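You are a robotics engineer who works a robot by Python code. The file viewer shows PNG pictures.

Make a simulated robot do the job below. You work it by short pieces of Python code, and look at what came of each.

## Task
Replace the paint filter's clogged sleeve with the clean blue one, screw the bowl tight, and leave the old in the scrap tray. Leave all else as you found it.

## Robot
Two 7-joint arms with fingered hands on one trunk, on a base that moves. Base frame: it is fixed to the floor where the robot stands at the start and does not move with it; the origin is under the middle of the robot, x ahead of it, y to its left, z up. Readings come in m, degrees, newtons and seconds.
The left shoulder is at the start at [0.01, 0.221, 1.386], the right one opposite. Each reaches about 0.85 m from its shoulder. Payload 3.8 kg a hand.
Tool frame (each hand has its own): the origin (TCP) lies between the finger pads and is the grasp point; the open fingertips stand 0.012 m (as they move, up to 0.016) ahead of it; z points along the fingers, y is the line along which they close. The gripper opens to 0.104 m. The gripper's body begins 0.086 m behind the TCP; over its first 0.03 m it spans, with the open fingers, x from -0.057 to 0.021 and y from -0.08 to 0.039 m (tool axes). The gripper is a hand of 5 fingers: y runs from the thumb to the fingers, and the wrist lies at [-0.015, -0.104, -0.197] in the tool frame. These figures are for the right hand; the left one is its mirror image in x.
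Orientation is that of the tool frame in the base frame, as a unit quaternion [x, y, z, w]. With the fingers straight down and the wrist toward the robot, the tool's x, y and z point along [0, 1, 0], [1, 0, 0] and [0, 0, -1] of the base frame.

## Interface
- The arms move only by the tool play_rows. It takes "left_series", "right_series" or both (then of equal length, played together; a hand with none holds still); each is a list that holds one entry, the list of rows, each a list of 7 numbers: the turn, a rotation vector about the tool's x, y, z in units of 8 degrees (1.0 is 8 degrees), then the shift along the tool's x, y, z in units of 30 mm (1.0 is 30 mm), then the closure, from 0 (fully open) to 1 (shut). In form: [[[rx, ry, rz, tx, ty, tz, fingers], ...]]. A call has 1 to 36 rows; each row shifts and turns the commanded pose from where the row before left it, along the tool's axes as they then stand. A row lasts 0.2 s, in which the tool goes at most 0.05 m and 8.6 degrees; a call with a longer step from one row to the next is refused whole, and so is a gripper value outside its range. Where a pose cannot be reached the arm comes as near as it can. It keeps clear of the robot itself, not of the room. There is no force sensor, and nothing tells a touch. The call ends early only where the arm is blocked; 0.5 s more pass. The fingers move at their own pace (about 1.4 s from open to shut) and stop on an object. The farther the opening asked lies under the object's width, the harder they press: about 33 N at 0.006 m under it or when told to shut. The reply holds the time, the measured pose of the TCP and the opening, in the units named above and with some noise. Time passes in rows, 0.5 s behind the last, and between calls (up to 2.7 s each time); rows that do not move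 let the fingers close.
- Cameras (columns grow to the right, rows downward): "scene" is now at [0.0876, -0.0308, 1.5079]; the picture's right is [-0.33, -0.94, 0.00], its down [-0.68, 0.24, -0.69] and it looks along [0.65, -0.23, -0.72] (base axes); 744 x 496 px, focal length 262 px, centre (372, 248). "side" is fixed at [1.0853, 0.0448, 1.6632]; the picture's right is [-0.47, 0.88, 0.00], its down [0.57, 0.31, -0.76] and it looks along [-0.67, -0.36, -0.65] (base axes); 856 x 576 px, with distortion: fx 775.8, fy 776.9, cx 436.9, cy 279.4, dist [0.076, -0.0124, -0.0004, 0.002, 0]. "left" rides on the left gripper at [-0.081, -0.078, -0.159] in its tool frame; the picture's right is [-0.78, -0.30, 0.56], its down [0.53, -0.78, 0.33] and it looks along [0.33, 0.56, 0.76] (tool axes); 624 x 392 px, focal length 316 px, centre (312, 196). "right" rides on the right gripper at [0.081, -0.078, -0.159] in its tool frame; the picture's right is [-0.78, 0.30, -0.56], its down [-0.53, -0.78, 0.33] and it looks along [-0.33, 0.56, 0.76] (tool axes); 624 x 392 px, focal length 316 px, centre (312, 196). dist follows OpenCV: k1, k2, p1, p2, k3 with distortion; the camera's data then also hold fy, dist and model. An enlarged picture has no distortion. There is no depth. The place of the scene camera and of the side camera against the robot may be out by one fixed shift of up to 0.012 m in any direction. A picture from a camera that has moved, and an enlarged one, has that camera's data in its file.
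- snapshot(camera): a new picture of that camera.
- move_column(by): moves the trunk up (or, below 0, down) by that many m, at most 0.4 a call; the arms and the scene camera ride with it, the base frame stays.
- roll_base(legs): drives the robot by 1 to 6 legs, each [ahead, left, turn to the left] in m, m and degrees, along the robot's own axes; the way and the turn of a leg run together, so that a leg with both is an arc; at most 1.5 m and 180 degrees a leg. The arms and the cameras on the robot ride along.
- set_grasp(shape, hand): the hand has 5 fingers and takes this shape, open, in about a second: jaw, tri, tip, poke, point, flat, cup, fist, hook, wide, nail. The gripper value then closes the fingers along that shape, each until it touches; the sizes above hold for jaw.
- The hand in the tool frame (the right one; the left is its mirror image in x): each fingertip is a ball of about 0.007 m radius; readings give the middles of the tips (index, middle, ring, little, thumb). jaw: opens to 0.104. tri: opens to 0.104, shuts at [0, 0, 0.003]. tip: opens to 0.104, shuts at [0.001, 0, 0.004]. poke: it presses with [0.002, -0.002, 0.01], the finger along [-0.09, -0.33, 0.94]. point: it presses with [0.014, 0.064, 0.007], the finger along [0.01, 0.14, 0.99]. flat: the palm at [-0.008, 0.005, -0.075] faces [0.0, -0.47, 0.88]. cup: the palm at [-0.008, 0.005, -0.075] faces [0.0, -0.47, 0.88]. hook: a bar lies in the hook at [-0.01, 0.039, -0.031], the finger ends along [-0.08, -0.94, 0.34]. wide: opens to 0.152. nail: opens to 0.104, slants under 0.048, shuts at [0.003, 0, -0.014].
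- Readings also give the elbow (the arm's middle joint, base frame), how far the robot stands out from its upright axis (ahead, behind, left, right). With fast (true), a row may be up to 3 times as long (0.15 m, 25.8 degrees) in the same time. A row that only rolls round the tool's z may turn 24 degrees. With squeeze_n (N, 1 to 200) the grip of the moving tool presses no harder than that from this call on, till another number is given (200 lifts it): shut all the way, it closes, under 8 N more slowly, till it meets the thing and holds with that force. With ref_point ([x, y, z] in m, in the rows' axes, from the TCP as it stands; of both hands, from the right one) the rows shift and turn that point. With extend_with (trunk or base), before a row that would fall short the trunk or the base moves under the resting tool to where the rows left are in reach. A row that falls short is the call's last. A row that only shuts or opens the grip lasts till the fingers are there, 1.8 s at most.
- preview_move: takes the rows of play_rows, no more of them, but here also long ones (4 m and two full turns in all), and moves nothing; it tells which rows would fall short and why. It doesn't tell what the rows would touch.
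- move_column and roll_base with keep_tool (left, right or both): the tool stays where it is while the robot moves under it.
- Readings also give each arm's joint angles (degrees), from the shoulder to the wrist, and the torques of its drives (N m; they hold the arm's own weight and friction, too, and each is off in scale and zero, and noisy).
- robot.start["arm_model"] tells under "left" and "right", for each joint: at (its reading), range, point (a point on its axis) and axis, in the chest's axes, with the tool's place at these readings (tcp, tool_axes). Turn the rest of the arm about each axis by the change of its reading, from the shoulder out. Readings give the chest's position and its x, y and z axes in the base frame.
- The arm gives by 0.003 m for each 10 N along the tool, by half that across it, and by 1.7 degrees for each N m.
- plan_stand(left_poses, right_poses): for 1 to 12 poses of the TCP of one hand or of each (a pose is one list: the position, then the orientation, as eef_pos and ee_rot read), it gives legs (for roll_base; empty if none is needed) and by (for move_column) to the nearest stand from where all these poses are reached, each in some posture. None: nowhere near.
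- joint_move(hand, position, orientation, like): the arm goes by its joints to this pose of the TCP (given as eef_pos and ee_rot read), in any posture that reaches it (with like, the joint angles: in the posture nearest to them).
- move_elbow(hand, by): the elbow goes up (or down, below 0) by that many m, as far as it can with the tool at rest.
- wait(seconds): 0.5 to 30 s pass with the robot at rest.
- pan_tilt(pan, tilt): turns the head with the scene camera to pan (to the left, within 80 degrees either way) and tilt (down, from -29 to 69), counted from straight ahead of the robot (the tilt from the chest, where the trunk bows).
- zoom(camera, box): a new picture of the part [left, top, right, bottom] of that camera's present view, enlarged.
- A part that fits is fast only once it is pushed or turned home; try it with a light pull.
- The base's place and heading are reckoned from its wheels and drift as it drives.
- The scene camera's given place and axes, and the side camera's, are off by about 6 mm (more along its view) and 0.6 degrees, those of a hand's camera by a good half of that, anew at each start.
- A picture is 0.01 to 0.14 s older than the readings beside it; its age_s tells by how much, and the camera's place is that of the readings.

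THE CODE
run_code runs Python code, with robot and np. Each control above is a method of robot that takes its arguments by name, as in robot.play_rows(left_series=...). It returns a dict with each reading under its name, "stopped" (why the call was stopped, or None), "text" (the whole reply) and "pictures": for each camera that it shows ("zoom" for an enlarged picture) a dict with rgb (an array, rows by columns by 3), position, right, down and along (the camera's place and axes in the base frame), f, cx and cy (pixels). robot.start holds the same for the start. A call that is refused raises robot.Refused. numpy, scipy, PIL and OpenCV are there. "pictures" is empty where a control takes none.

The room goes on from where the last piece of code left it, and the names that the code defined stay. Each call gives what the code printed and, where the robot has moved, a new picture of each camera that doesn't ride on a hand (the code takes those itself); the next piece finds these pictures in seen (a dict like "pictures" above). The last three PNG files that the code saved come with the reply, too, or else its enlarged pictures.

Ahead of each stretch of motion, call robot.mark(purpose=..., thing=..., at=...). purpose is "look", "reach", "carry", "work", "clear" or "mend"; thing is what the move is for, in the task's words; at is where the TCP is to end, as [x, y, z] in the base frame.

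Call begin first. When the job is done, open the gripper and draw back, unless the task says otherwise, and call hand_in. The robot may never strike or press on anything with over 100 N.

Request:
begin()

```text
The code runs in /workdir/runs/start0.
clock: 0.0
left_eef_pos: [0.4892, 0.0087, 1.0861]
left_ee_rot: [0.707, 0.707, 0.0, -0.001]
left_gripper_width: 0.1037
left_shape: jaw
left_fingertips: [[-0.0058, 0.0586, 0.0029], [0.0113, 0.0588, 0.0039], [0.0281, 0.0605, -0.0009], [0.0433, 0.057, -0.0196], [-0.0002, -0.0584, 0.001]]
left_joint angles: [40.7, 16.9, -52.6, 102.4, 13.2, -91.1, 53.6]
left_joint torques: [12.65, 0.95, 6.24, 6.2, -0.81, 0.29, -0.09]
left_elbow: [0.2086, 0.284, 1.1788]
right_eef_pos: [0.2925, -0.3168, 1.0452]
right_ee_rot: [0.707, 0.707, 0.001, 0.0]
right_gripper_width: 0.1039
right_shape: jaw
right_fingertips: [[0.0057, 0.0577, 0.0031], [-0.0107, 0.0587, 0.0037], [-0.029, 0.0588, -0.0001], [-0.0429, 0.0571, -0.019], [-0.0004, -0.0587, 0.0025]]
right_joint angles: [-36.9, 20.8, 23.6, 143.3, 29.8, -72.9, 3.7]
right_joint torques: [0.73, 3.99, 3.0, 6.14, -0.03, 0.74, 0.01]
right_elbow: [-0.1307, -0.3364, 1.1585]
trunk travel left (down, up): [-0.456, 0.0]
robot x, y, heading: [0.0028, 0.0008, 0.0]
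stands out: [0.565, 0.316, 0.353, 0.401]
chest position: [-0.0299, -0.0007, 1.3853]
chest axes: [[1.0, 0.0, -0.0002], [0.0, 1.0, 0.0001], [0.0002, -0.0001, 1.0]]
head pan, tilt: [-19.3, 46.3]
at 0 s; pictures: scene, side
```

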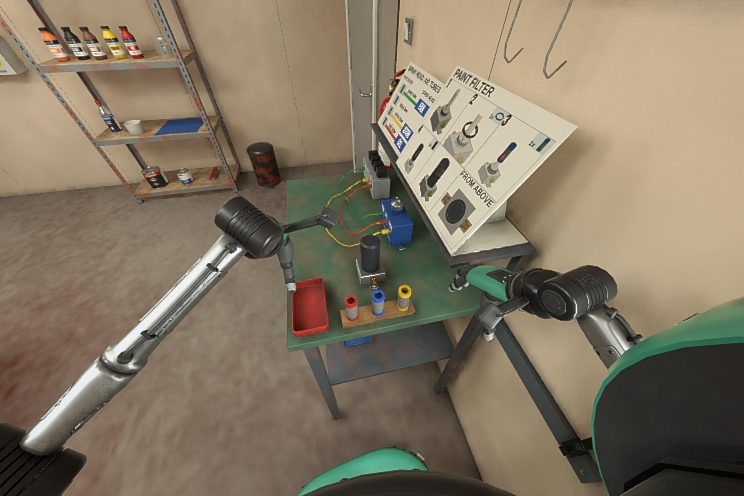

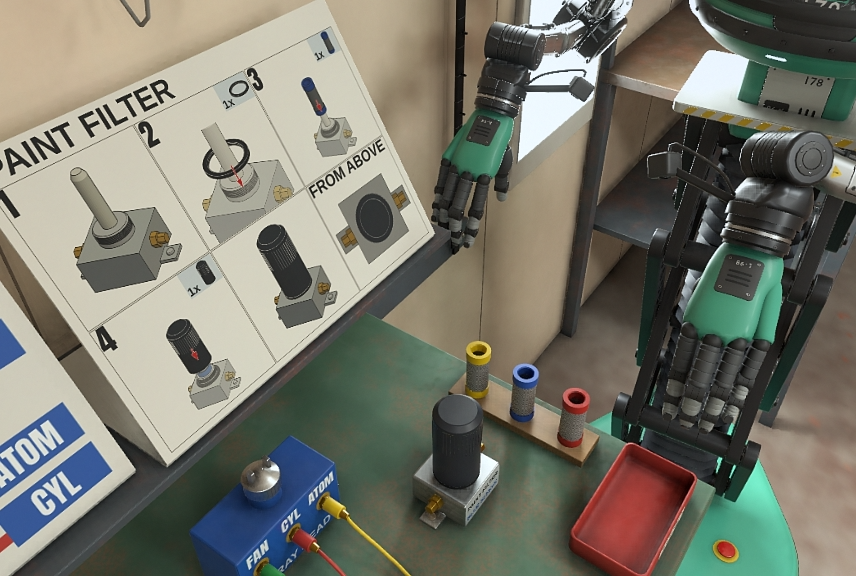

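```python
from PIL import Image
import os
print(robot.start.keys())
def save(p,name):
    Image.fromarray(np.asarray(p['rgb']).astype(np.uint8)).save(name)
z1=robot.zoom(camera='side',box=[0,0,450,470]); print(z1['text']); 
p=z1['pictures']['zoom']; print({k:v for k,v in p.items() if k!='rgb'}, p['rgb'].shape)
save(p,'a.png')
z2=robot.zoom(camera='side',box=[390,320,630,540]); save(z2['pictures']['zoom'],'b.png')
z3=robot.zoom(camera='scene',box=[280,210,440,350]); save(z3['pictures']['zoom'],'c.png')
print(robot.start['arm_model'])
```

```text
dict_keys(['stopped', 'text', 'clock', 'left_eef_pos', 'left_ee_rot', 'left_gripper_width', 'left_shape', 'left_fingertips', 'left_joint angles', 'left_joint torques', 'left_elbow', 'right_eef_pos', 'right_ee_rot', 'right_gripper_width', 'right_shape', 'right_fingertips', 'right_joint angles', 'right_joint torques', 'right_elbow', 'trunk travel left (down, up)', 'robot x, y, heading', 'stands out', 'chest position', 'chest axes', 'head pan, tilt', 'pictures', 'arm_model'])
1.23 times; it has an f, cx and cy of its own
{'position': array([1.0853, 0.0448, 1.6632]), 'right': array([-0.4748,  0.8801,  0.    ]), 'down': array([ 0.5683,  0.3066, -0.7636]), 'along': array([-0.672 , -0.3626, -0.6457]), 'f': 957.7, 'cx': 539.7, 'cy': 340.9, 'age_s': 0.099} (575, 856, 3)
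{'left': {'at': [40.75, 16.92, -52.58, 102.43, 13.2, -91.14, 53.62], 'range': [[-66.0, 170.0], [-23.0, 147.0], [-147.0, 147.0], [2.0, 144.0], [-164.0, 164.0], [-115.0, 115.0], [-172.0, 172.0]], 'point': [[0.0399, 0.1522, 0.0002], [0.0399, 0.2212, 0.0002], [0.0946, 0.2467, -0.0633], [0.2403, 0.2837, -0.2049], [0.3108, 0.2028, -0.1853], [0.4139, 0.0233, -0.1022], [0.447, 0.0234, -0.1462]], 'axis': [[0.0, -1.0, 0.0001], [0.7576, 0.0, 0.6528], [-0.6245, -0.2909, 0.7248], [-0.4862, -0.5814, -0.6523], [-0.4625, 0.8046, -0.3724], [-0.6427, -0.5936, -0.4843], [-0.6014, -0.0006, 0.7989]], 'slides': [False, False, False, False, False, False, False], 'tcp': [0.5183, 0.0084, -0.2995], 'tool_axes': [[-0.0008, 1.0, 0.0002], [1.0, 0.0008, -0.0005], [-0.0005, 0.0002, -1.0]]}, 'right': {'at': [-36.87, 20.82, 23.6, 143.28, 29.83, -72.86, 3.67], 'range': [[-66.0, 170.0], [-23.0, 147.0], [-147.0, 147.0], [2.0, 144.0], [-164.0, 164.0], [-115.0, 115.0], [-172.0, 172.0]], 'point': [[0.0399, -0.152, 0.0003], [0.0399, -0.221, 0.0003], [-0.0092, -0.2522, -0.0652], [-0.0996, -0.3359, -0.231], [0.0084, -0.3446, -0.219], [0.2178, -0.331, -0.1434], [0.2509, -0.331, -0.1874]], 'axis': [[0.0, -1.0, 0.0001], [-0.8001, 0.0, 0.5999], [-0.5607, -0.3556, -0.7478], [-0.1248, -0.8565, 0.5008], [0.9389, 0.0613, 0.3388], [0.0513, -0.9979, 0.0383], [0.6019, 0.0003, -0.7985]], 'slides': [False, False, False, False, False, False, False], 'tcp': [0.3222, -0.3159, -0.3407], 'tool_axes': [[-0.0002, 1.0, 0.0002], [1.0, 0.0002, 0.0001], [0.0001, 0.0002, -1.0]]}}
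at 0 s; pictures: a.png, b.png, c.png
```

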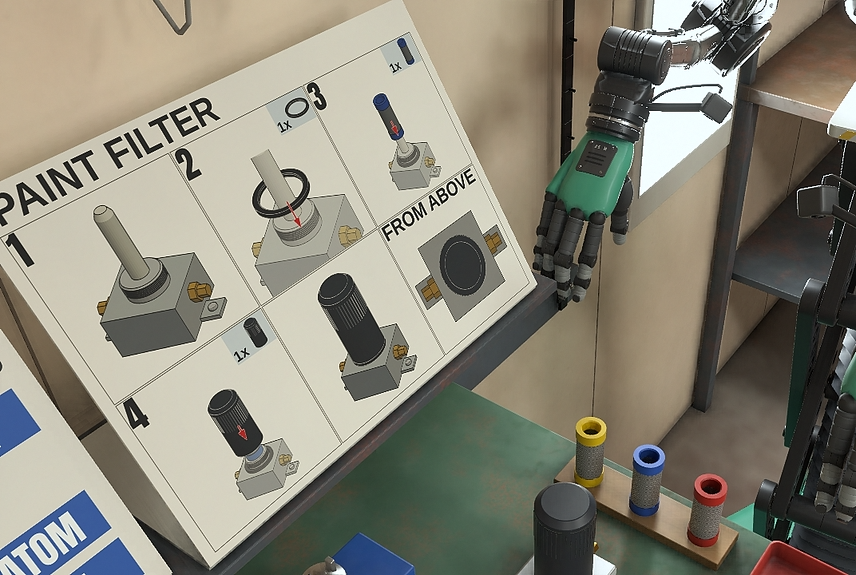

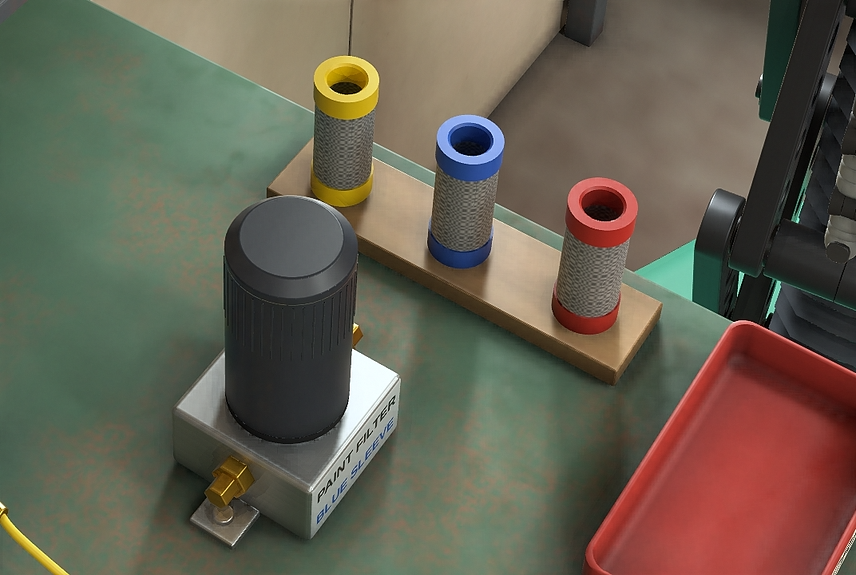

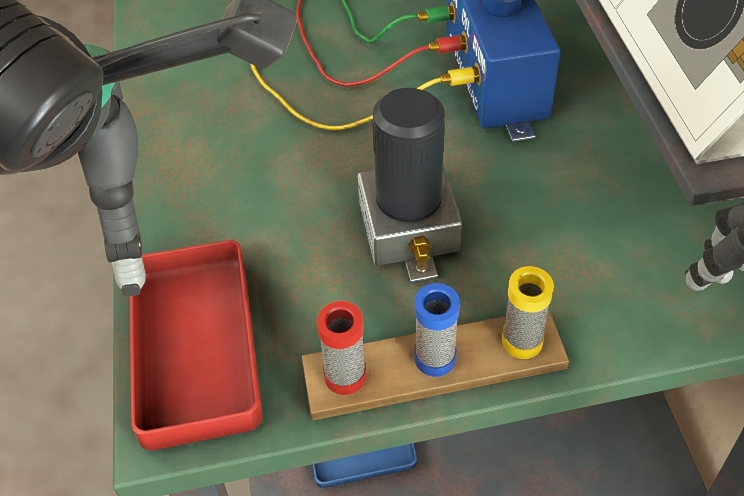

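```python
z=robot.zoom(camera='side',box=[40,100,300,300]); save(z['pictures']['zoom'],'a.png')
z=robot.zoom(camera='side',box=[250,20,430,200]); save(z['pictures']['zoom'],'b.png')
z=robot.zoom(camera='side',box=[130,170,430,420]); save(z['pictures']['zoom'],'c.png')
```

```text
at 0 s; pictures: a.png, b.png, c.png
```

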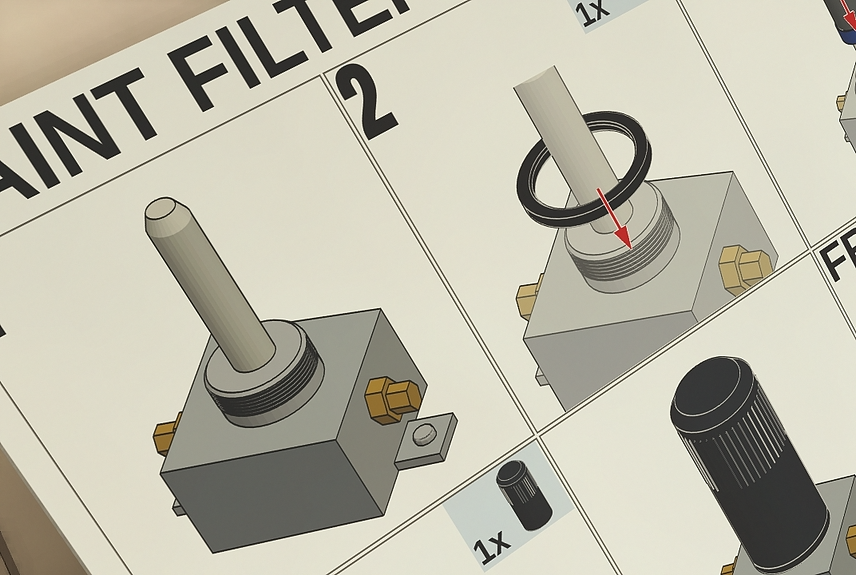

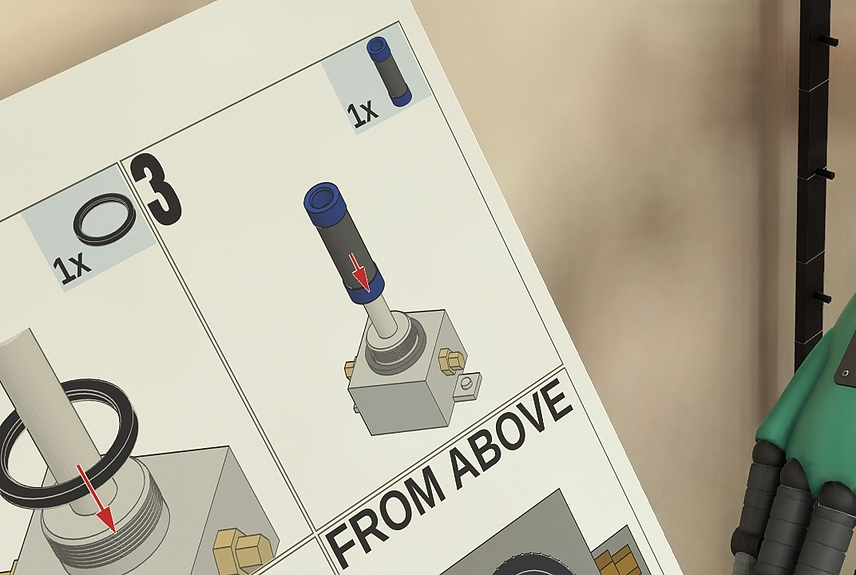

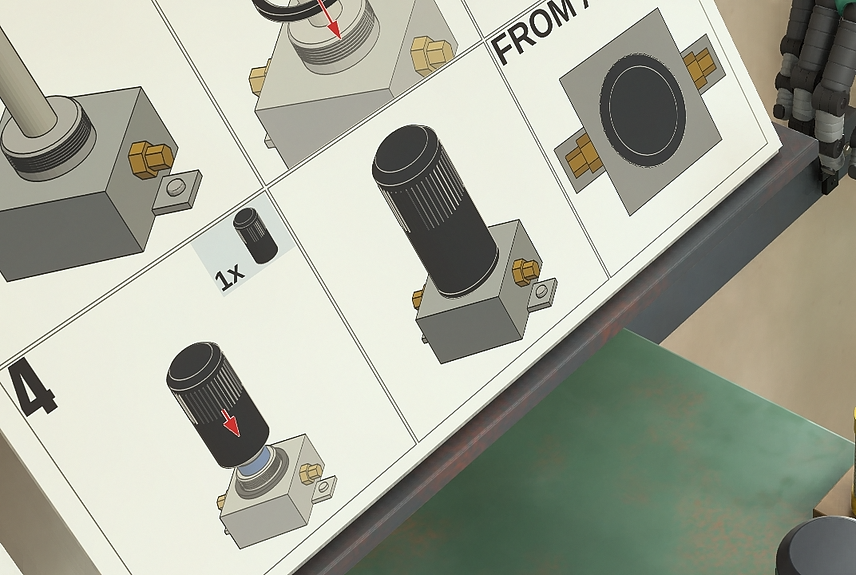

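```python
z=robot.zoom(camera='scene',box=[370,50,600,270]); save(z['pictures']['zoom'],'a.png')
z=robot.zoom(camera='scene',box=[270,130,540,420]); save(z['pictures']['zoom'],'b.png')
print(robot.start['pictures']['scene'].keys())
for c in ['scene','side']:
    print({k:v for k,v in robot.start['pictures'][c].items() if k!='rgb'})
s=robot.snapshot(camera='right'); print(s['text']); save(s['pictures']['right'],'c.png')
```

```text
dict_keys(['position', 'right', 'down', 'along', 'f', 'cx', 'cy', 'age_s', 'rgb'])
{'position': array([ 0.0876, -0.0308,  1.5079]), 'right': array([-0.3312, -0.9436,  0.    ]), 'down': array([-0.6819,  0.2393, -0.6912]), 'along': array([ 0.6522, -0.2289, -0.7227]), 'f': 262.4, 'cx': 372.0, 'cy': 248.0, 'age_s': 0.105}
{'position': array([1.0853, 0.0448, 1.6632]), 'right': array([-0.4748,  0.8801,  0.    ]), 'down': array([ 0.5683,  0.3066, -0.7636]), 'along': array([-0.672 , -0.3626, -0.6457]), 'f': 775.8, 'cx': 436.9, 'cy': 279.4, 'fy': 776.9, 'dist': array([ 0.076 , -0.0124, -0.0004,  0.002 ,  0.    ]), 'model': 'radial', 'age_s': 0.099}
taken
at 0 s; pictures: a.png, b.png, c.png
```

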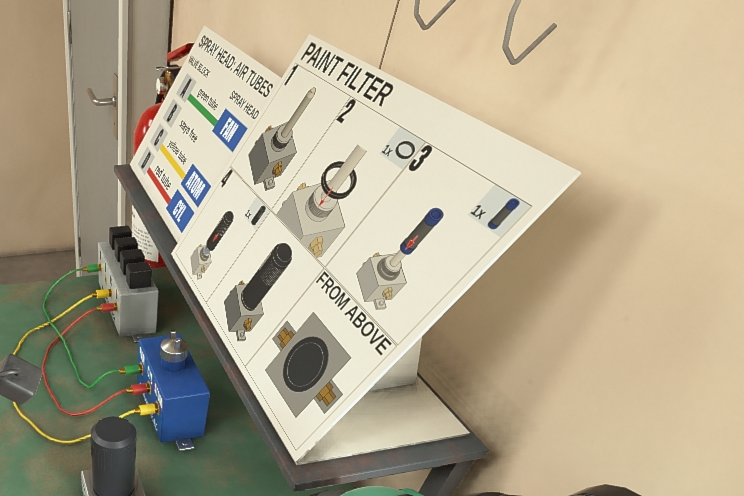

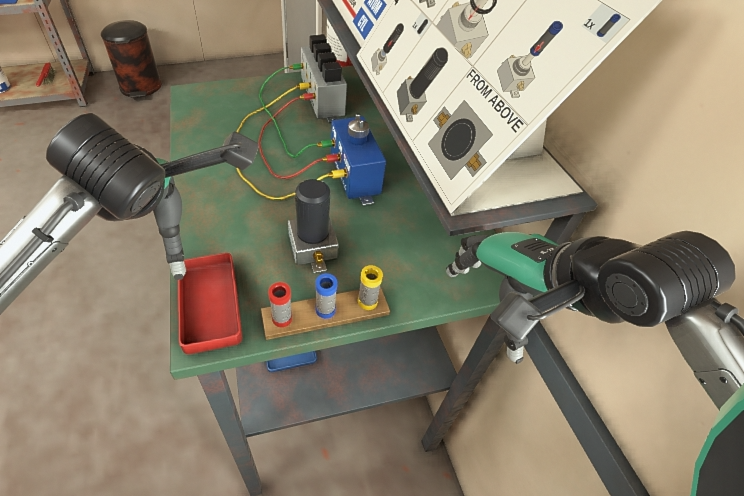

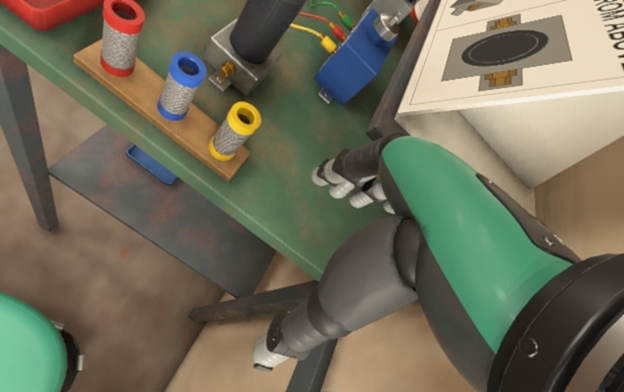

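```python
z=robot.zoom(camera='side',box=[540,420,760,576]); save(z['pictures']['zoom'],'a.png')
s=robot.snapshot(camera='left'); save(s['pictures']['left'],'b.png'); L0=s['pictures']['left']
print({k:v for k,v in L0.items() if k!='rgb'})
z=robot.zoom(camera='scene',box=[280,265,400,365]); save(z['pictures']['zoom'],'c.png')
```

```text
{'position': array([ 0.41  , -0.0742,  1.2437]), 'right': array([-0.2968, -0.7749, -0.558 ]), 'down': array([-0.7763,  0.5361, -0.3315]), 'along': array([ 0.5561,  0.3348, -0.7607]), 'f': 315.6, 'cx': 312.0, 'cy': 196.0, 'age_s': 0.116}
at 0 s; pictures: a.png, b.png, c.png
```

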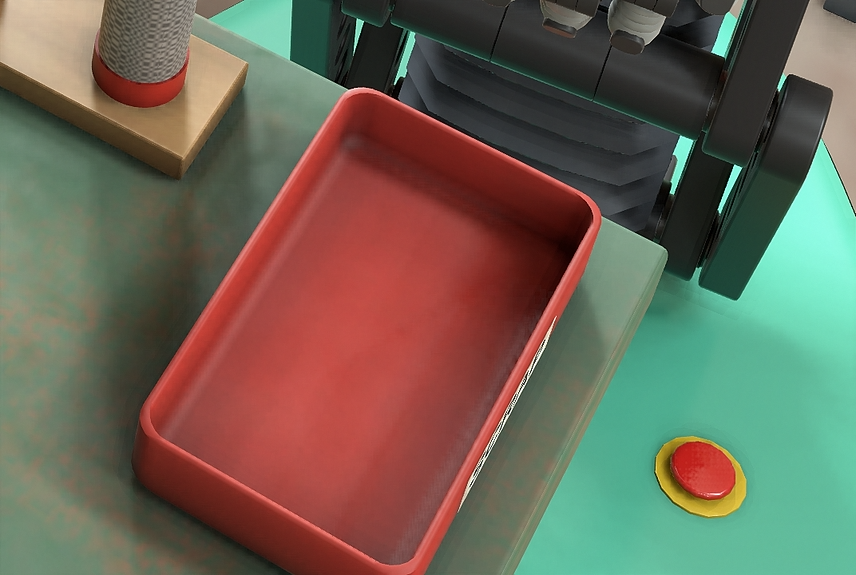

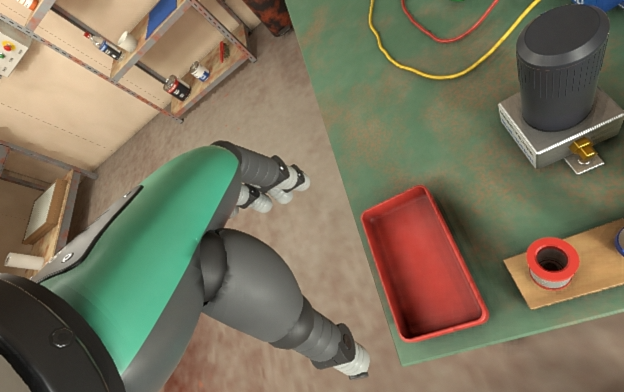

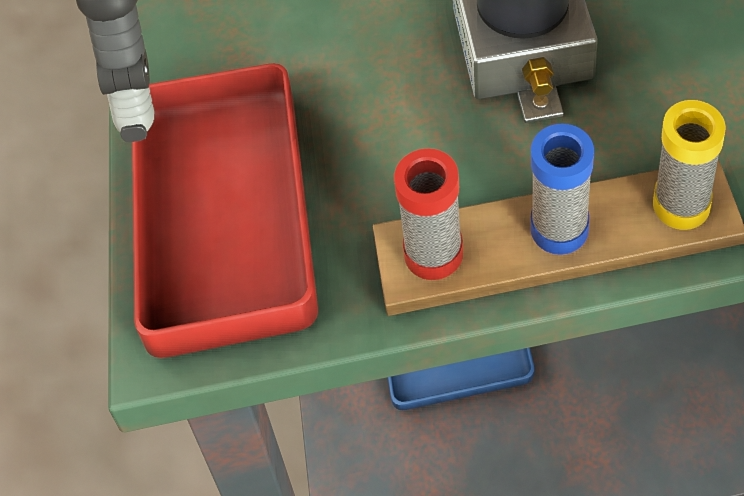

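```python
import cv2
from scipy.spatial.transform import Rotation as Rot
from scipy.optimize import least_squares
def ray(p,u,v):
    if 'dist' in p and p.get('dist') is not None:
        K=np.array([[p['f'],0,p['cx']],[0,p.get('fy',p['f']),p['cy']],[0,0,1]])
        x,y=cv2.undistortPoints(np.array([[[u,v]]],float),K,np.array(p['dist']))[0,0]
    else:
        x=(u-p['cx'])/p['f']; y=(v-p['cy'])/p['f']
    d=np.array(p['along'])+x*np.array(p['right'])+y*np.array(p['down'])
    return np.array(p['position']),d/np.linalg.norm(d)
def proj(p,X):
    X=np.atleast_2d(X)-p['position']
    x=X@p['right']/(X@p['along']); y=X@p['down']/(X@p['along'])
    if 'dist' in p:
        k1,k2,p1,p2,k3=p['dist']; r2=x*x+y*y; k=1+k1*r2+k2*r2**2+k3*r2**3
        x,y=x*k+2*p1*x*y+p2*(r2+2*x*x), y*k+p1*(r2+2*y*y)+2*p2*x*y
    return np.stack([p['f']*x+p['cx'],p.get('fy',p['f'])*y+p['cy']],-1)
def tri(obs):
    A=np.zeros((3,3));b=np.zeros(3);rs=[]
    for p,u,v in obs:
        o,d=ray(p,u,v); M=np.eye(3)-np.outer(d,d); A+=M;b+=M@o; rs.append((o,M))
    X=np.linalg.solve(A,b)
    return X,[round(float(np.linalg.norm(M@(X-o))),4) for o,M in rs]
def onz(p,u,v,z):
    o,d=ray(p,u,v); return o+d*(z-o[2])/d[2]
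def zoom(cam,box):
    return robot.zoom(camera=cam,box=box)['pictures']['zoom']
z=zoom('side',[620,480,720,576]); 
im=np.asarray(z['rgb']).astype(np.uint8); save(z,'a.png')
S1=zoom('side',[390,320,630,540]); C1=zoom('scene',[280,210,440,350])
R0=robot.snapshot(camera='right')['pictures']['right']
pts={'bowl':[(S1,290,235),(C1,409,107),(L0,562,34)],
 'blue':[(S1,470,139),(C1,437,299),(R0,189,69)],
 'red':[(S1,603,202),(C1,340,317),(L0,552,261),(R0,123,12)],
 'yellow':[(S1,347,77),(C1,531,282),(R0,245,116)],
 }
for k,o in pts.items():
    print(k,tri(o[:2]),tri(o))
```

```text
bowl (array([ 0.57842179, -0.20085944,  0.99777237]), [0.0025, 0.0025]) (array([ 0.57875602, -0.20196226,  0.99915067]), [0.0011, 0.0041, 0.0031])
blue (array([ 0.44014115, -0.17404119,  0.93974678]), [0.0024, 0.0024]) (array([ 0.44276361, -0.17532547,  0.94227579]), [0.0007, 0.0054, 0.0053])
red (array([ 0.44804411, -0.10355878,  0.9407871 ]), [0.0025, 0.0025]) (array([ 0.45063879, -0.10585981,  0.94318214]), [0.0006, 0.0061, 0.0029, 0.0043])
yellow (array([ 0.43108051, -0.24417586,  0.93993339]), [0.0022, 0.0022]) (array([ 0.4339415 , -0.2440561 ,  0.94406233]), [0.0009, 0.0057, 0.0051])
at 0 s; pictures: a.png
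```

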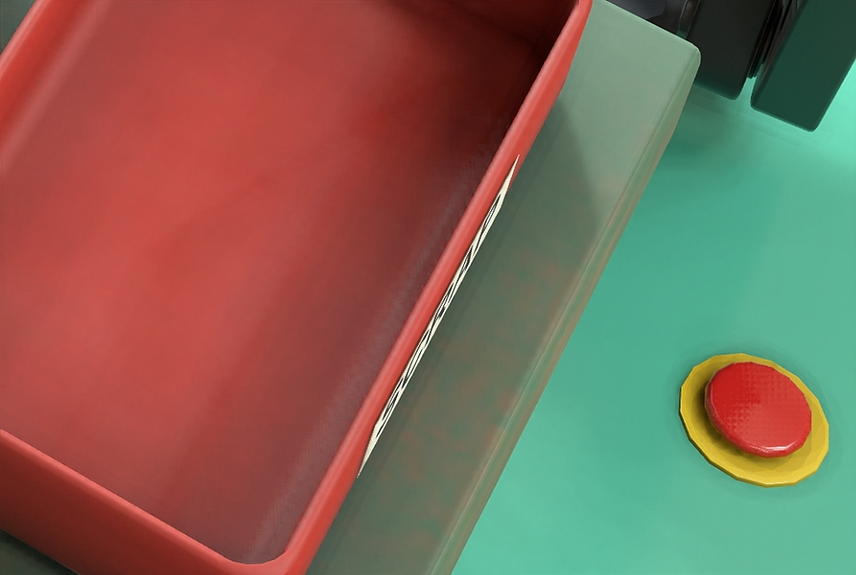

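```python
src=np.float32([[373,425],[504,183],[519,154],[358,478]])
# corners: top-left, top-right, bottom-right, bottom-left (approx)
src=np.float32([[375,425],[518,154],[512,178],[359,478]])
M=cv2.getPerspectiveTransform(src,np.float32([[50,50],[650,50],[650,200],[50,200]]))
w=cv2.warpPerspective(im,M,(700,250),flags=cv2.INTER_CUBIC); Image.fromarray(w).save('a.png')
S2=zoom('side',[390,385,530,535]); save(S2,'b.png')
C2=zoom('scene',[335,228,410,298]); save(C2,'c.png')
```

```text
at 0 s; pictures: a.png, b.png, c.png
```

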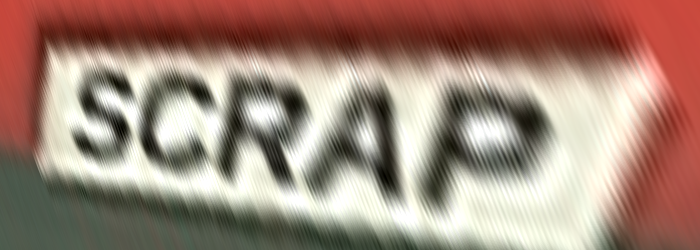

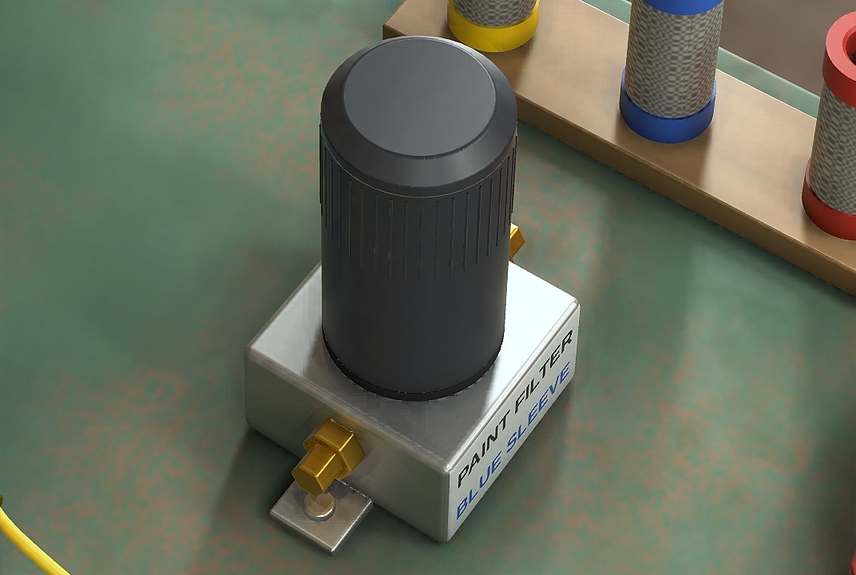

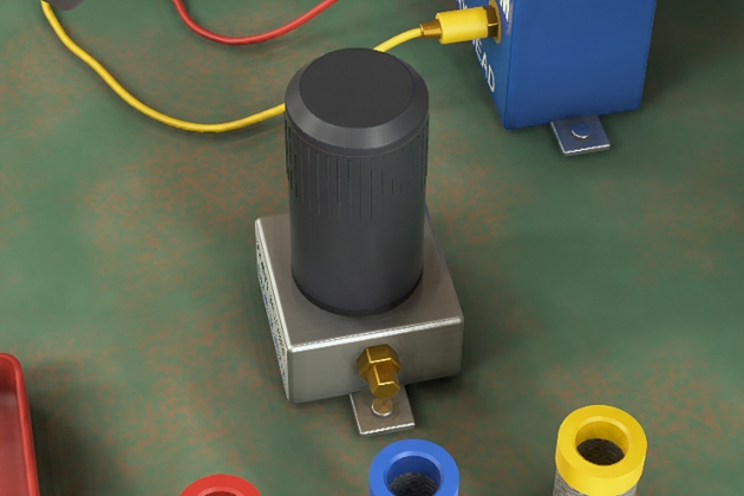

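```python
print(S2['f'],C2['f'],S1['f'],C1['f'])
P={'bowltop':[(S2,419,97),(C2,357,85)],
 'blk_xm_yp_top':[(S2,580,303),(C2,286,347)],
 'blk_xp_yp_top':[(S2,448,472),(C2,255,219)],
 'blk_xm_yp_bot':[(S2,575,368),(C2,290,403)],
 'board_xp_yp_top':[(S1,616,369),(C1,303,355)],
 'board_xm_yp_top':[(S1,662,303),(C1,312,414)],
 'board_xp_ym_top':[(S1,268,189),(C1,551,316)],
}
for k,o in P.items(): print(k,tri(o))
def dia(p,w,X): 
    return w/p['f']*np.dot(X-p['position'],p['along'])
B=tri(P['bowltop'])[0]
print('bowl dia',dia(S2,198,B-[0,0,.008]),dia(C2,144,B-[0,0,.008]), 'flat',dia(S2,153,B),dia(C2,115,B))
bl=np.array([0.440,-0.174,0.940])
print('sleeve',dia(S1,69,bl),dia(C1,46,bl),'hole',dia(S1,42,bl), dia(C1,27,bl))
# overlay
def overlay(p,circles=(),pts=(),name='a.png',scale=1):
    im=np.ascontiguousarray(np.asarray(p['rgb']).astype(np.uint8)).copy()
    if scale!=1: im=cv2.resize(im,None,fx=scale,fy=scale,interpolation=cv2.INTER_CUBIC)
    for c in circles:
        C,r=c[0],c[1]; col=c[2] if len(c)>2 else (255,0,255)
        t=np.linspace(0,2*np.pi,49)
        X=np.array(C)+r*np.stack([np.cos(t),np.sin(t),0*t],-1)
        for u in proj(p,X): cv2.circle(im,tuple(np.round((u+.0)*scale).astype(int)),1,col,-1)
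    for X in pts:
        u=proj(p,X)[0]; cv2.drawMarker(im,tuple(np.round(u*scale).astype(int)),(0,255,255),cv2.MARKER_CROSS,10,1)
    Image.fromarray(im).save(name)
S3=zoom('side',[495,355,555,430]); save(S3,'a.png')
C3=zoom('scene',[350,280,410,325]); save(C3,'b.png')
```

```text
3010.9 1859.2 2047.1 929.6
bowltop (array([ 0.57907081, -0.200433  ,  0.9978129 ]), [0.0021, 0.0021])
blk_xm_yp_top (array([ 0.54621607, -0.15806051,  0.88930896]), [0.0029, 0.0029])
blk_xp_yp_top (array([ 0.61927397, -0.16694349,  0.88849322]), [0.0031, 0.0031])
blk_xm_yp_bot (array([ 0.54417398, -0.15831777,  0.85251231]), [0.0032, 0.0032])
board_xp_yp_top (array([ 0.47420053, -0.07690289,  0.86218067]), [0.0031, 0.0031])
board_xm_yp_top (array([ 0.42469434, -0.07094841,  0.86028914]), [0.0033, 0.0033])
board_xp_ym_top (array([ 0.44688762, -0.27839051,  0.85417782]), [0.0029, 0.0029])
bowl dia 0.056811877846303406 0.05683382275427936 flat 0.04363759554718452 0.04503050400802227
sleeve 0.033030365727126185 0.033304232078313255 hole 0.020105440007815938 0.019548136219879518
at 0 s; pictures: a.png, b.png
```

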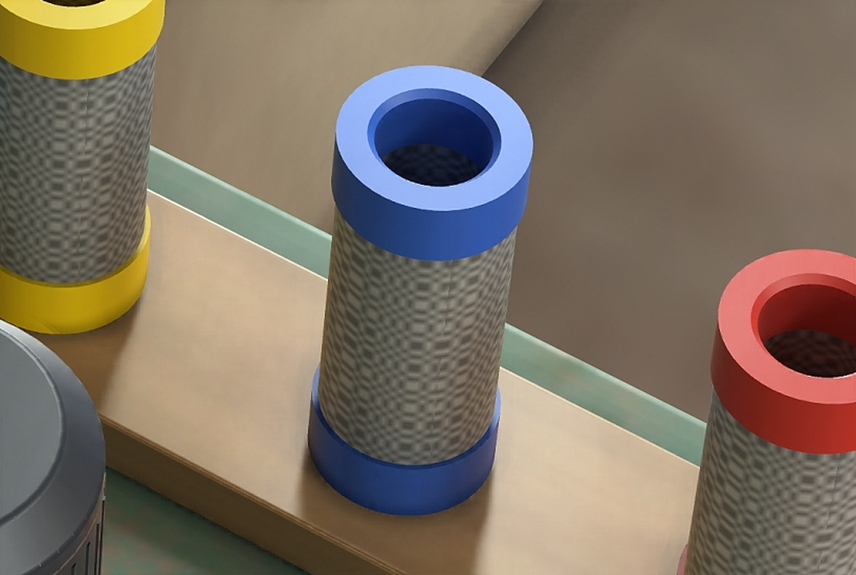

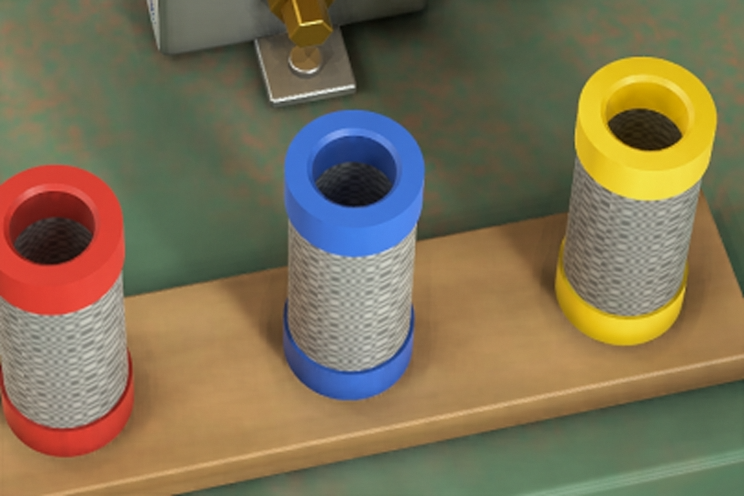

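```python
SD=robot.start['pictures']['side']; SC=robot.start['pictures']['scene']
for k,o in {'card_near_bot':[(SD,435,236),(SC,453,254)],'card_near_top':[(SD,323,-2),(SC,578,126)],'card_far_bot':[(SD,167,465),(SC,404,169)],
   'shelf_near':[(SD,457,236),(SC,450,259)],'spray_knob':[(SD,262,466),(SC,397,201)],'tray1':[(SD,630,442),(SC,328,329)],'tray2':[(SD,697,474),(SC,294,335)],'tray3':[(SD,571,534),(SC,323,278)],'tablecorner':[(SD,715,487),(SC,287,347)]}.items():
    print(k,tri(o))
AM=robot.start['arm_model']
def fk(hand,q,full=False):
    m=AM[hand]; T=np.eye(4); pts=[]
    for i in range(7):
        a=np.array(m['axis'][i]);a=a/np.linalg.norm(a); p=np.array(m['point'][i])
        pts.append((T@np.r_[p,1])[:3])
        R=Rot.from_rotvec(a*np.radians(q[i]-m['at'][i])).as_matrix()
        Ti=np.eye(4);Ti[:3,:3]=R;Ti[:3,3]=p-R@p; T=T@Ti
    pos=(T@np.r_[m['tcp'],1])[:3]; R=T[:3,:3]@np.array(m['tool_axes']).T
    return (pos,R,pts) if full else (pos,R)
def Rdown(yaw):
    # yaw (deg) about base z from the standard fingers-down pose
    return Rot.from_euler('z',yaw,degrees=True).as_matrix()@np.array([[0,1,0],[1,0,0],[0,0,-1.]])
def ik(hand,pos,R,q0,chest=np.array([-0.0299,-0.0007,1.3853]),CR=np.eye(3),w=0.0005):
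    rg=np.array(AM[hand]['range']); p=CR.T@(np.array(pos)-chest); Rr=CR.T@R
    def f(q):
        a,b=fk(hand,q); return np.r_[(a-p)*1000,Rot.from_matrix(b@Rr.T).as_rotvec()*200,w*10*(q-q0)]
    s=least_squares(f,np.clip(q0,rg[:,0]+2.1,rg[:,1]-2.1),bounds=(rg[:,0]+2,rg[:,1]-2))
    return s.x,np.linalg.norm(s.fun[:6])
for hand in ['right','left']:
  for ch in [np.array([-0.0299,-0.0007,1.3853]),np.array([-0.0299,-0.0007,1.25])]:
    print(hand,ch)
    for sgn in [1,-1]:
        q=np.array(AM[hand]['at'])
        for yaw in range(0,181,20):
            q,e=ik(hand,[0.579,-0.2,0.97],Rdown(sgn*yaw),q,ch)
            if e>2: break
            print(sgn*yaw,np.round(q),round(e,1), np.round(fk(hand,q,True)[2][3]+ch,2))
```

```text
card_near_bot (array([ 0.39955061, -0.3295634 ,  1.0757452 ]), [0.002, 0.002])
card_near_top (array([ 0.38225421, -0.47912809,  1.34006698]), [0.0013, 0.0013])
card_far_bot (array([ 0.80821533, -0.39598974,  1.05288524]), [0.0021, 0.0021])
shelf_near (array([ 0.38596945, -0.30901293,  1.07774961]), [0.0063, 0.0063])
spray_knob (array([ 0.73514065, -0.34882263,  0.98739108]), [0.0032, 0.0032])
tray1 (array([ 0.42539336, -0.03218832,  0.87264803]), [0.0036, 0.0036])
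tray2 (array([0.43570629, 0.05226832, 0.87656679]), [0.0038, 0.0038])
tray3 (array([ 0.58638277, -0.05240167,  0.87952492]), [0.0017, 0.0017])
tablecorner (array([0.42303433, 0.07636439, 0.85138138]), [0.0043, 0.0043])
right [-2.9900e-02 -7.0000e-04  1.3853e+00]
0 [ 22.   4.  -5.  80.   2. -65.   5.] 0.0 [ 0.15 -0.24  1.13]
20 [ 25.   8.  -5.  76.  21. -65. -18.] 0.0 [ 0.16 -0.26  1.14]
40 [ 30.  11.  -5.  68.  36. -69. -42.] 0.0 [ 0.18 -0.28  1.15]
60 [ 38.  12.  -6.  55.  46. -76. -66.] 0.0 [ 0.21 -0.28  1.18]
80 [ 52.  11.  -8.  32.  50. -82. -90.] 0.0 [ 0.25 -0.27  1.23]
0 [ 22.   4.  -5.  80.   2. -65.   5.] 0.0 [ 0.15 -0.24  1.13]
-20 [ 23.  -2.  -5.  79. -16. -69.  27.] 0.0 [ 0.15 -0.21  1.13]
-40 [ 26.  -6.  -5.  74. -31. -75.  48.] 0.0 [ 0.16 -0.19  1.14]
-60 [ 32. -10.  -4.  63. -40. -83.  69.] 0.0 [ 0.19 -0.17  1.16]
-80 [ 42. -12.  -2.  47. -45. -90.  89.] 0.0 [ 0.22 -0.16  1.19]
-100 [ 63. -12.   4.  11. -43. -90. 116.] 1.9 [ 0.28 -0.16  1.28]
right [-2.99e-02 -7.00e-04  1.25e+00]
0 [ 31.   6.  -7.  93.   6. -86.   7.] 0.0 [ 0.18 -0.25  1.02]
20 [ 33.  10.  -4.  89.  21. -85. -13.] 0.0 [ 0.19 -0.27  1.02]
40 [ 37.  12.  -3.  82.  35. -87. -33.] 0.0 [ 0.21 -0.28  1.04]
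60 [ 43.  13.  -4.  70.  45. -93. -54.] 0.0 [ 0.23 -0.29  1.06]
80 [ 52.  13.  -6.  55.  51. -99. -74.] 0.0 [ 0.25 -0.28  1.1 ]
100 [  66.   11.  -10.   32.   51. -104.  -97.] 0.0 [ 0.28 -0.27  1.16]
0 [ 31.   6.  -7.  93.   6. -86.   7.] 0.0 [ 0.18 -0.25  1.02]
-20 [ 31.   2.  -9.  92. -10. -89.  26.] 0.0 [ 0.19 -0.23  1.02]
-40 [ 34.  -2. -11.  87. -23. -95.  43.] 0.0 [ 0.2  -0.21  1.03]
-60 [  39.   -6.  -11.   77.  -33. -102.   61.] 0.0 [ 0.22 -0.19  1.04]
-80 [  46.   -9.   -9.   65.  -40. -109.   79.] 0.0 [ 0.24 -0.17  1.07]
-100 [  56.  -13.   -1.   47.  -45. -113.   97.] 0.0 [ 0.26 -0.15  1.12]
-120 [  76.  -12.    8.   11.  -40. -110.  125.] 1.7 [ 0.3  -0.17  1.21]
left [-2.9900e-02 -7.0000e-04  1.3853e+00]
left [-2.99e-02 -7.00e-04  1.25e+00]
at 0 s; pictures: none, as the robot has not moved
```

```python
def pose(p,yaw): return list(map(float,p))+Rot.from_matrix(Rdown(yaw)).as_quat().tolist()
for ry in [(-90,90),(-110,100)]:
    r=robot.plan_stand(left_poses=[pose([0.579,-0.2,0.97],-40),pose([0.579,-0.2,1.08],-40),pose([0.44,-0.174,0.925],-20),pose([0.5,0.0,0.93],-10)],
       right_poses=[pose([0.579,-0.2,0.97],ry[0]),pose([0.579,-0.2,0.97],ry[1]),pose([0.579,-0.2,1.1],ry[1])])
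    print(r['text'])
print('estop',[np.round(onz(SD,726,551,z),3) for z in (0.2,0.3,0.4)])
for k,o in {'leg_foot':[(SC,336,418),(R0,49,229)],'lowshelf':[(SC,333,384),(R0,50,172)],'lowshelfR':[(SC,452,357),(R0,243,297)]}.items(): print(k,tri(o))
print('base front',[np.round(onz(R0,68,355,z),3) for z in (0.1,0.2,0.3)], [np.round(onz(SC,400,448,z),3) for z in (0.1,0.2,0.3)])
z=zoom('scene',[270,330,620,496]); save(z,'a.png')
z=zoom('side',[560,100,856,576]); save(z,'b.png')
```

```text
legs: [[0.075, -0.075, 0.0]]
by: -0.2
legs: [[0.075, -0.075, 0.0]]
by: -0.3
estop [array([0.037, 0.148, 0.2  ]), array([0.108, 0.141, 0.3  ]), array([0.18 , 0.134, 0.4  ])]
leg_foot (array([ 0.4682334 ,  0.05197887, -0.21242802]), [0.0046, 0.0046])
lowshelf (array([0.46253367, 0.00685953, 0.37272698]), [0.009, 0.009])
lowshelfR (array([ 0.48017514, -0.61990059,  0.07623445]), [0.0127, 0.0127])
base front [array([ 0.164, -0.238,  0.1  ]), array([ 0.169, -0.238,  0.2  ]), array([ 0.173, -0.237,  0.3  ])] [array([ 0.197, -0.197,  0.1  ]), array([ 0.189, -0.185,  0.2  ]), array([ 0.181, -0.173,  0.3  ])]
at 0 s; pictures: scene, side, a.png, b.png
```

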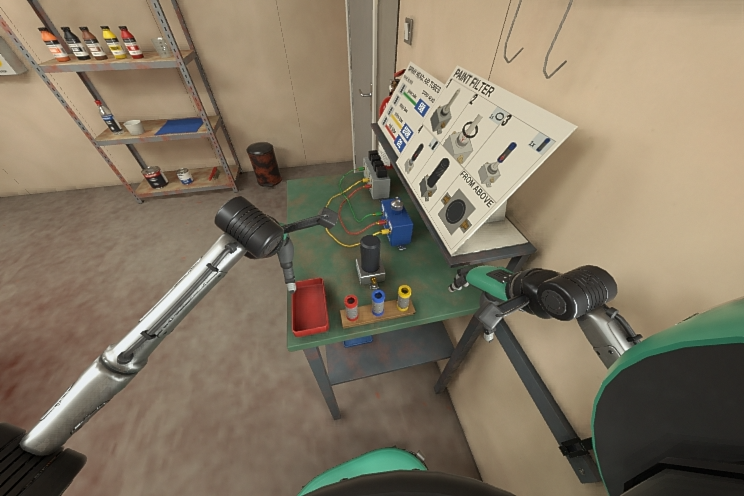

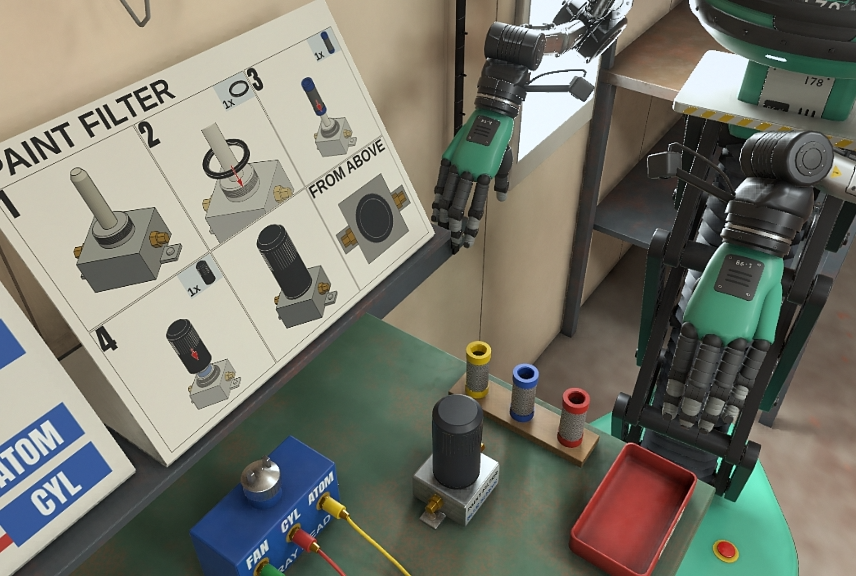

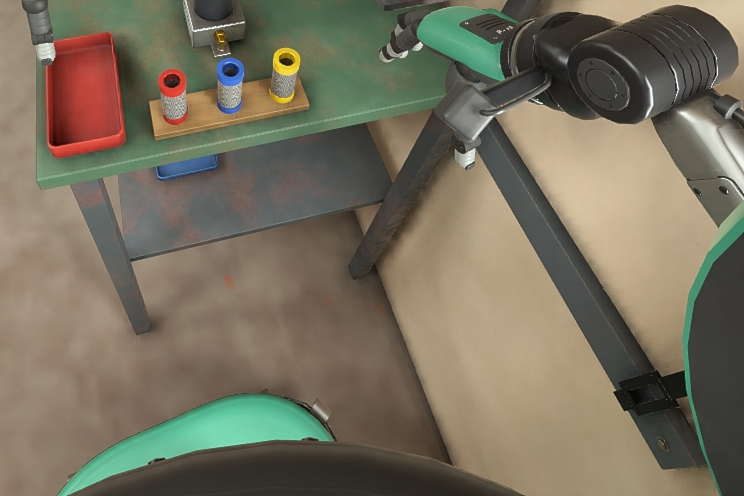

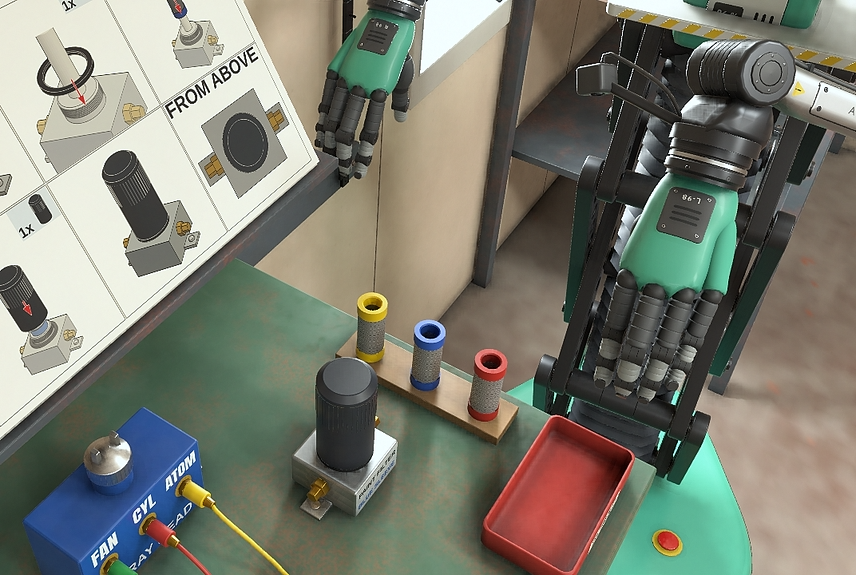

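```python
for nm,(a,b) in {'knee':((620,405),(752,452)),'hip':((662,238),(826,290))}.items():
    for z in np.arange(0.4,1.1,0.1):
        print(nm,np.round(onz(SD,*a,z),3),np.round(onz(SD,*b,z),3))
def chest_of(x,y,h,dz=0):
    CR=Rot.from_euler('z',h,degrees=True).as_matrix()
    return np.array([x,y,0])+CR@np.array([-0.0327,-0.0015,1.3853+dz]),CR
def sweep(hand,p,st,y0):
    ch,CR=chest_of(*st); q0,e=ik(hand,p,Rdown(y0),np.array(AM[hand]['at']),ch,CR); out=[]
    if e>1: return None
    for sgn in [-1,1]:
        q=q0; last=y0; lq=q
        for d in range(10,181,10):
            q,e=ik(hand,p,Rdown(y0+sgn*d),q,ch,CR)
            if e>0.5 or q[3]<25: break
            last=y0+sgn*d; lq=q
        out.append((last,np.round(lq).tolist()))
    return out
for st in [(0.12,0,0,0),(0.12,-0.03,-15,0),(0.12,-0.03,-25,0),(0.12,-0.03,-15,-0.08),(0.15,-0.03,-20,0),(0.15,0,-25,0),(0.15,0,-25,-0.06)]:
    print(st,sweep('left',[0.579,-0.2,0.97],st,-40))
```

```text
knee [-0.052 -0.131  0.4  ] [-0.061  0.131  0.4  ]
knee [ 0.038 -0.117  0.5  ] [0.03  0.125 0.5  ]
knee [ 0.128 -0.104  0.6  ] [0.121 0.118 0.6  ]
knee [ 0.218 -0.09   0.7  ] [0.211 0.111 0.7  ]
knee [ 0.308 -0.076  0.8  ] [0.302 0.104 0.8  ]
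knee [ 0.398 -0.062  0.9  ] [0.393 0.097 0.9  ]
knee [ 0.488 -0.048  1.   ] [0.484 0.09  1.   ]
hip [-0.665 -0.217  0.4  ] [-0.643  0.187  0.4  ]
hip [-0.526 -0.196  0.5  ] [-0.506  0.176  0.5  ]
hip [-0.388 -0.176  0.6  ] [-0.37   0.165  0.6  ]
hip [-0.249 -0.155  0.7  ] [-0.233  0.154  0.7  ]
hip [-0.111 -0.134  0.8  ] [-0.096  0.142  0.8  ]
hip [ 0.028 -0.113  0.9  ] [0.041 0.131 0.9  ]
hip [ 0.166 -0.093  1.   ] [0.178 0.12  1.   ]
(0.12, 0, 0, 0) [(-90, [52.0, -14.0, -58.0, 39.0, 66.0, -59.0, -54.0]), (10, [49.0, -21.0, -75.0, 49.0, 5.0, -78.0, 83.0])]
(0.12, -0.03, -15, 0) [(-130, [57.0, -0.0, -59.0, 37.0, 85.0, -78.0, -90.0]), (60, [52.0, -21.0, -59.0, 35.0, 4.0, -103.0, 123.0])]
(0.12, -0.03, -25, 0) [(-160, [62.0, 2.0, -62.0, 27.0, 88.0, -92.0, -116.0]), (80, [49.0, -19.0, -32.0, 34.0, -13.0, -112.0, 135.0])]
(0.12, -0.03, -15, -0.08) [(-150, [67.0, -7.0, -56.0, 29.0, 84.0, -96.0, -105.0]), (40, [44.0, -13.0, -52.0, 67.0, -11.0, -112.0, 97.0])]
(0.15, -0.03, -20, 0) [(-160, [61.0, -1.0, -65.0, 32.0, 89.0, -91.0, -112.0]), (60, [38.0, -17.0, -44.0, 54.0, -17.0, -112.0, 118.0])]
(0.15, 0, -25, 0) [(-160, [61.0, 0.0, -64.0, 32.0, 89.0, -90.0, -110.0]), (80, [57.0, -21.0, -55.0, 25.0, 15.0, -110.0, 145.0])]
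(0.15, 0, -25, -0.06) [(-170, [65.0, 0.0, -61.0, 37.0, 87.0, -100.0, -112.0]), (40, [31.0, -16.0, -37.0, 72.0, -31.0, -113.0, 93.0])]
at 0 s; pictures: none, as the robot has not moved
```

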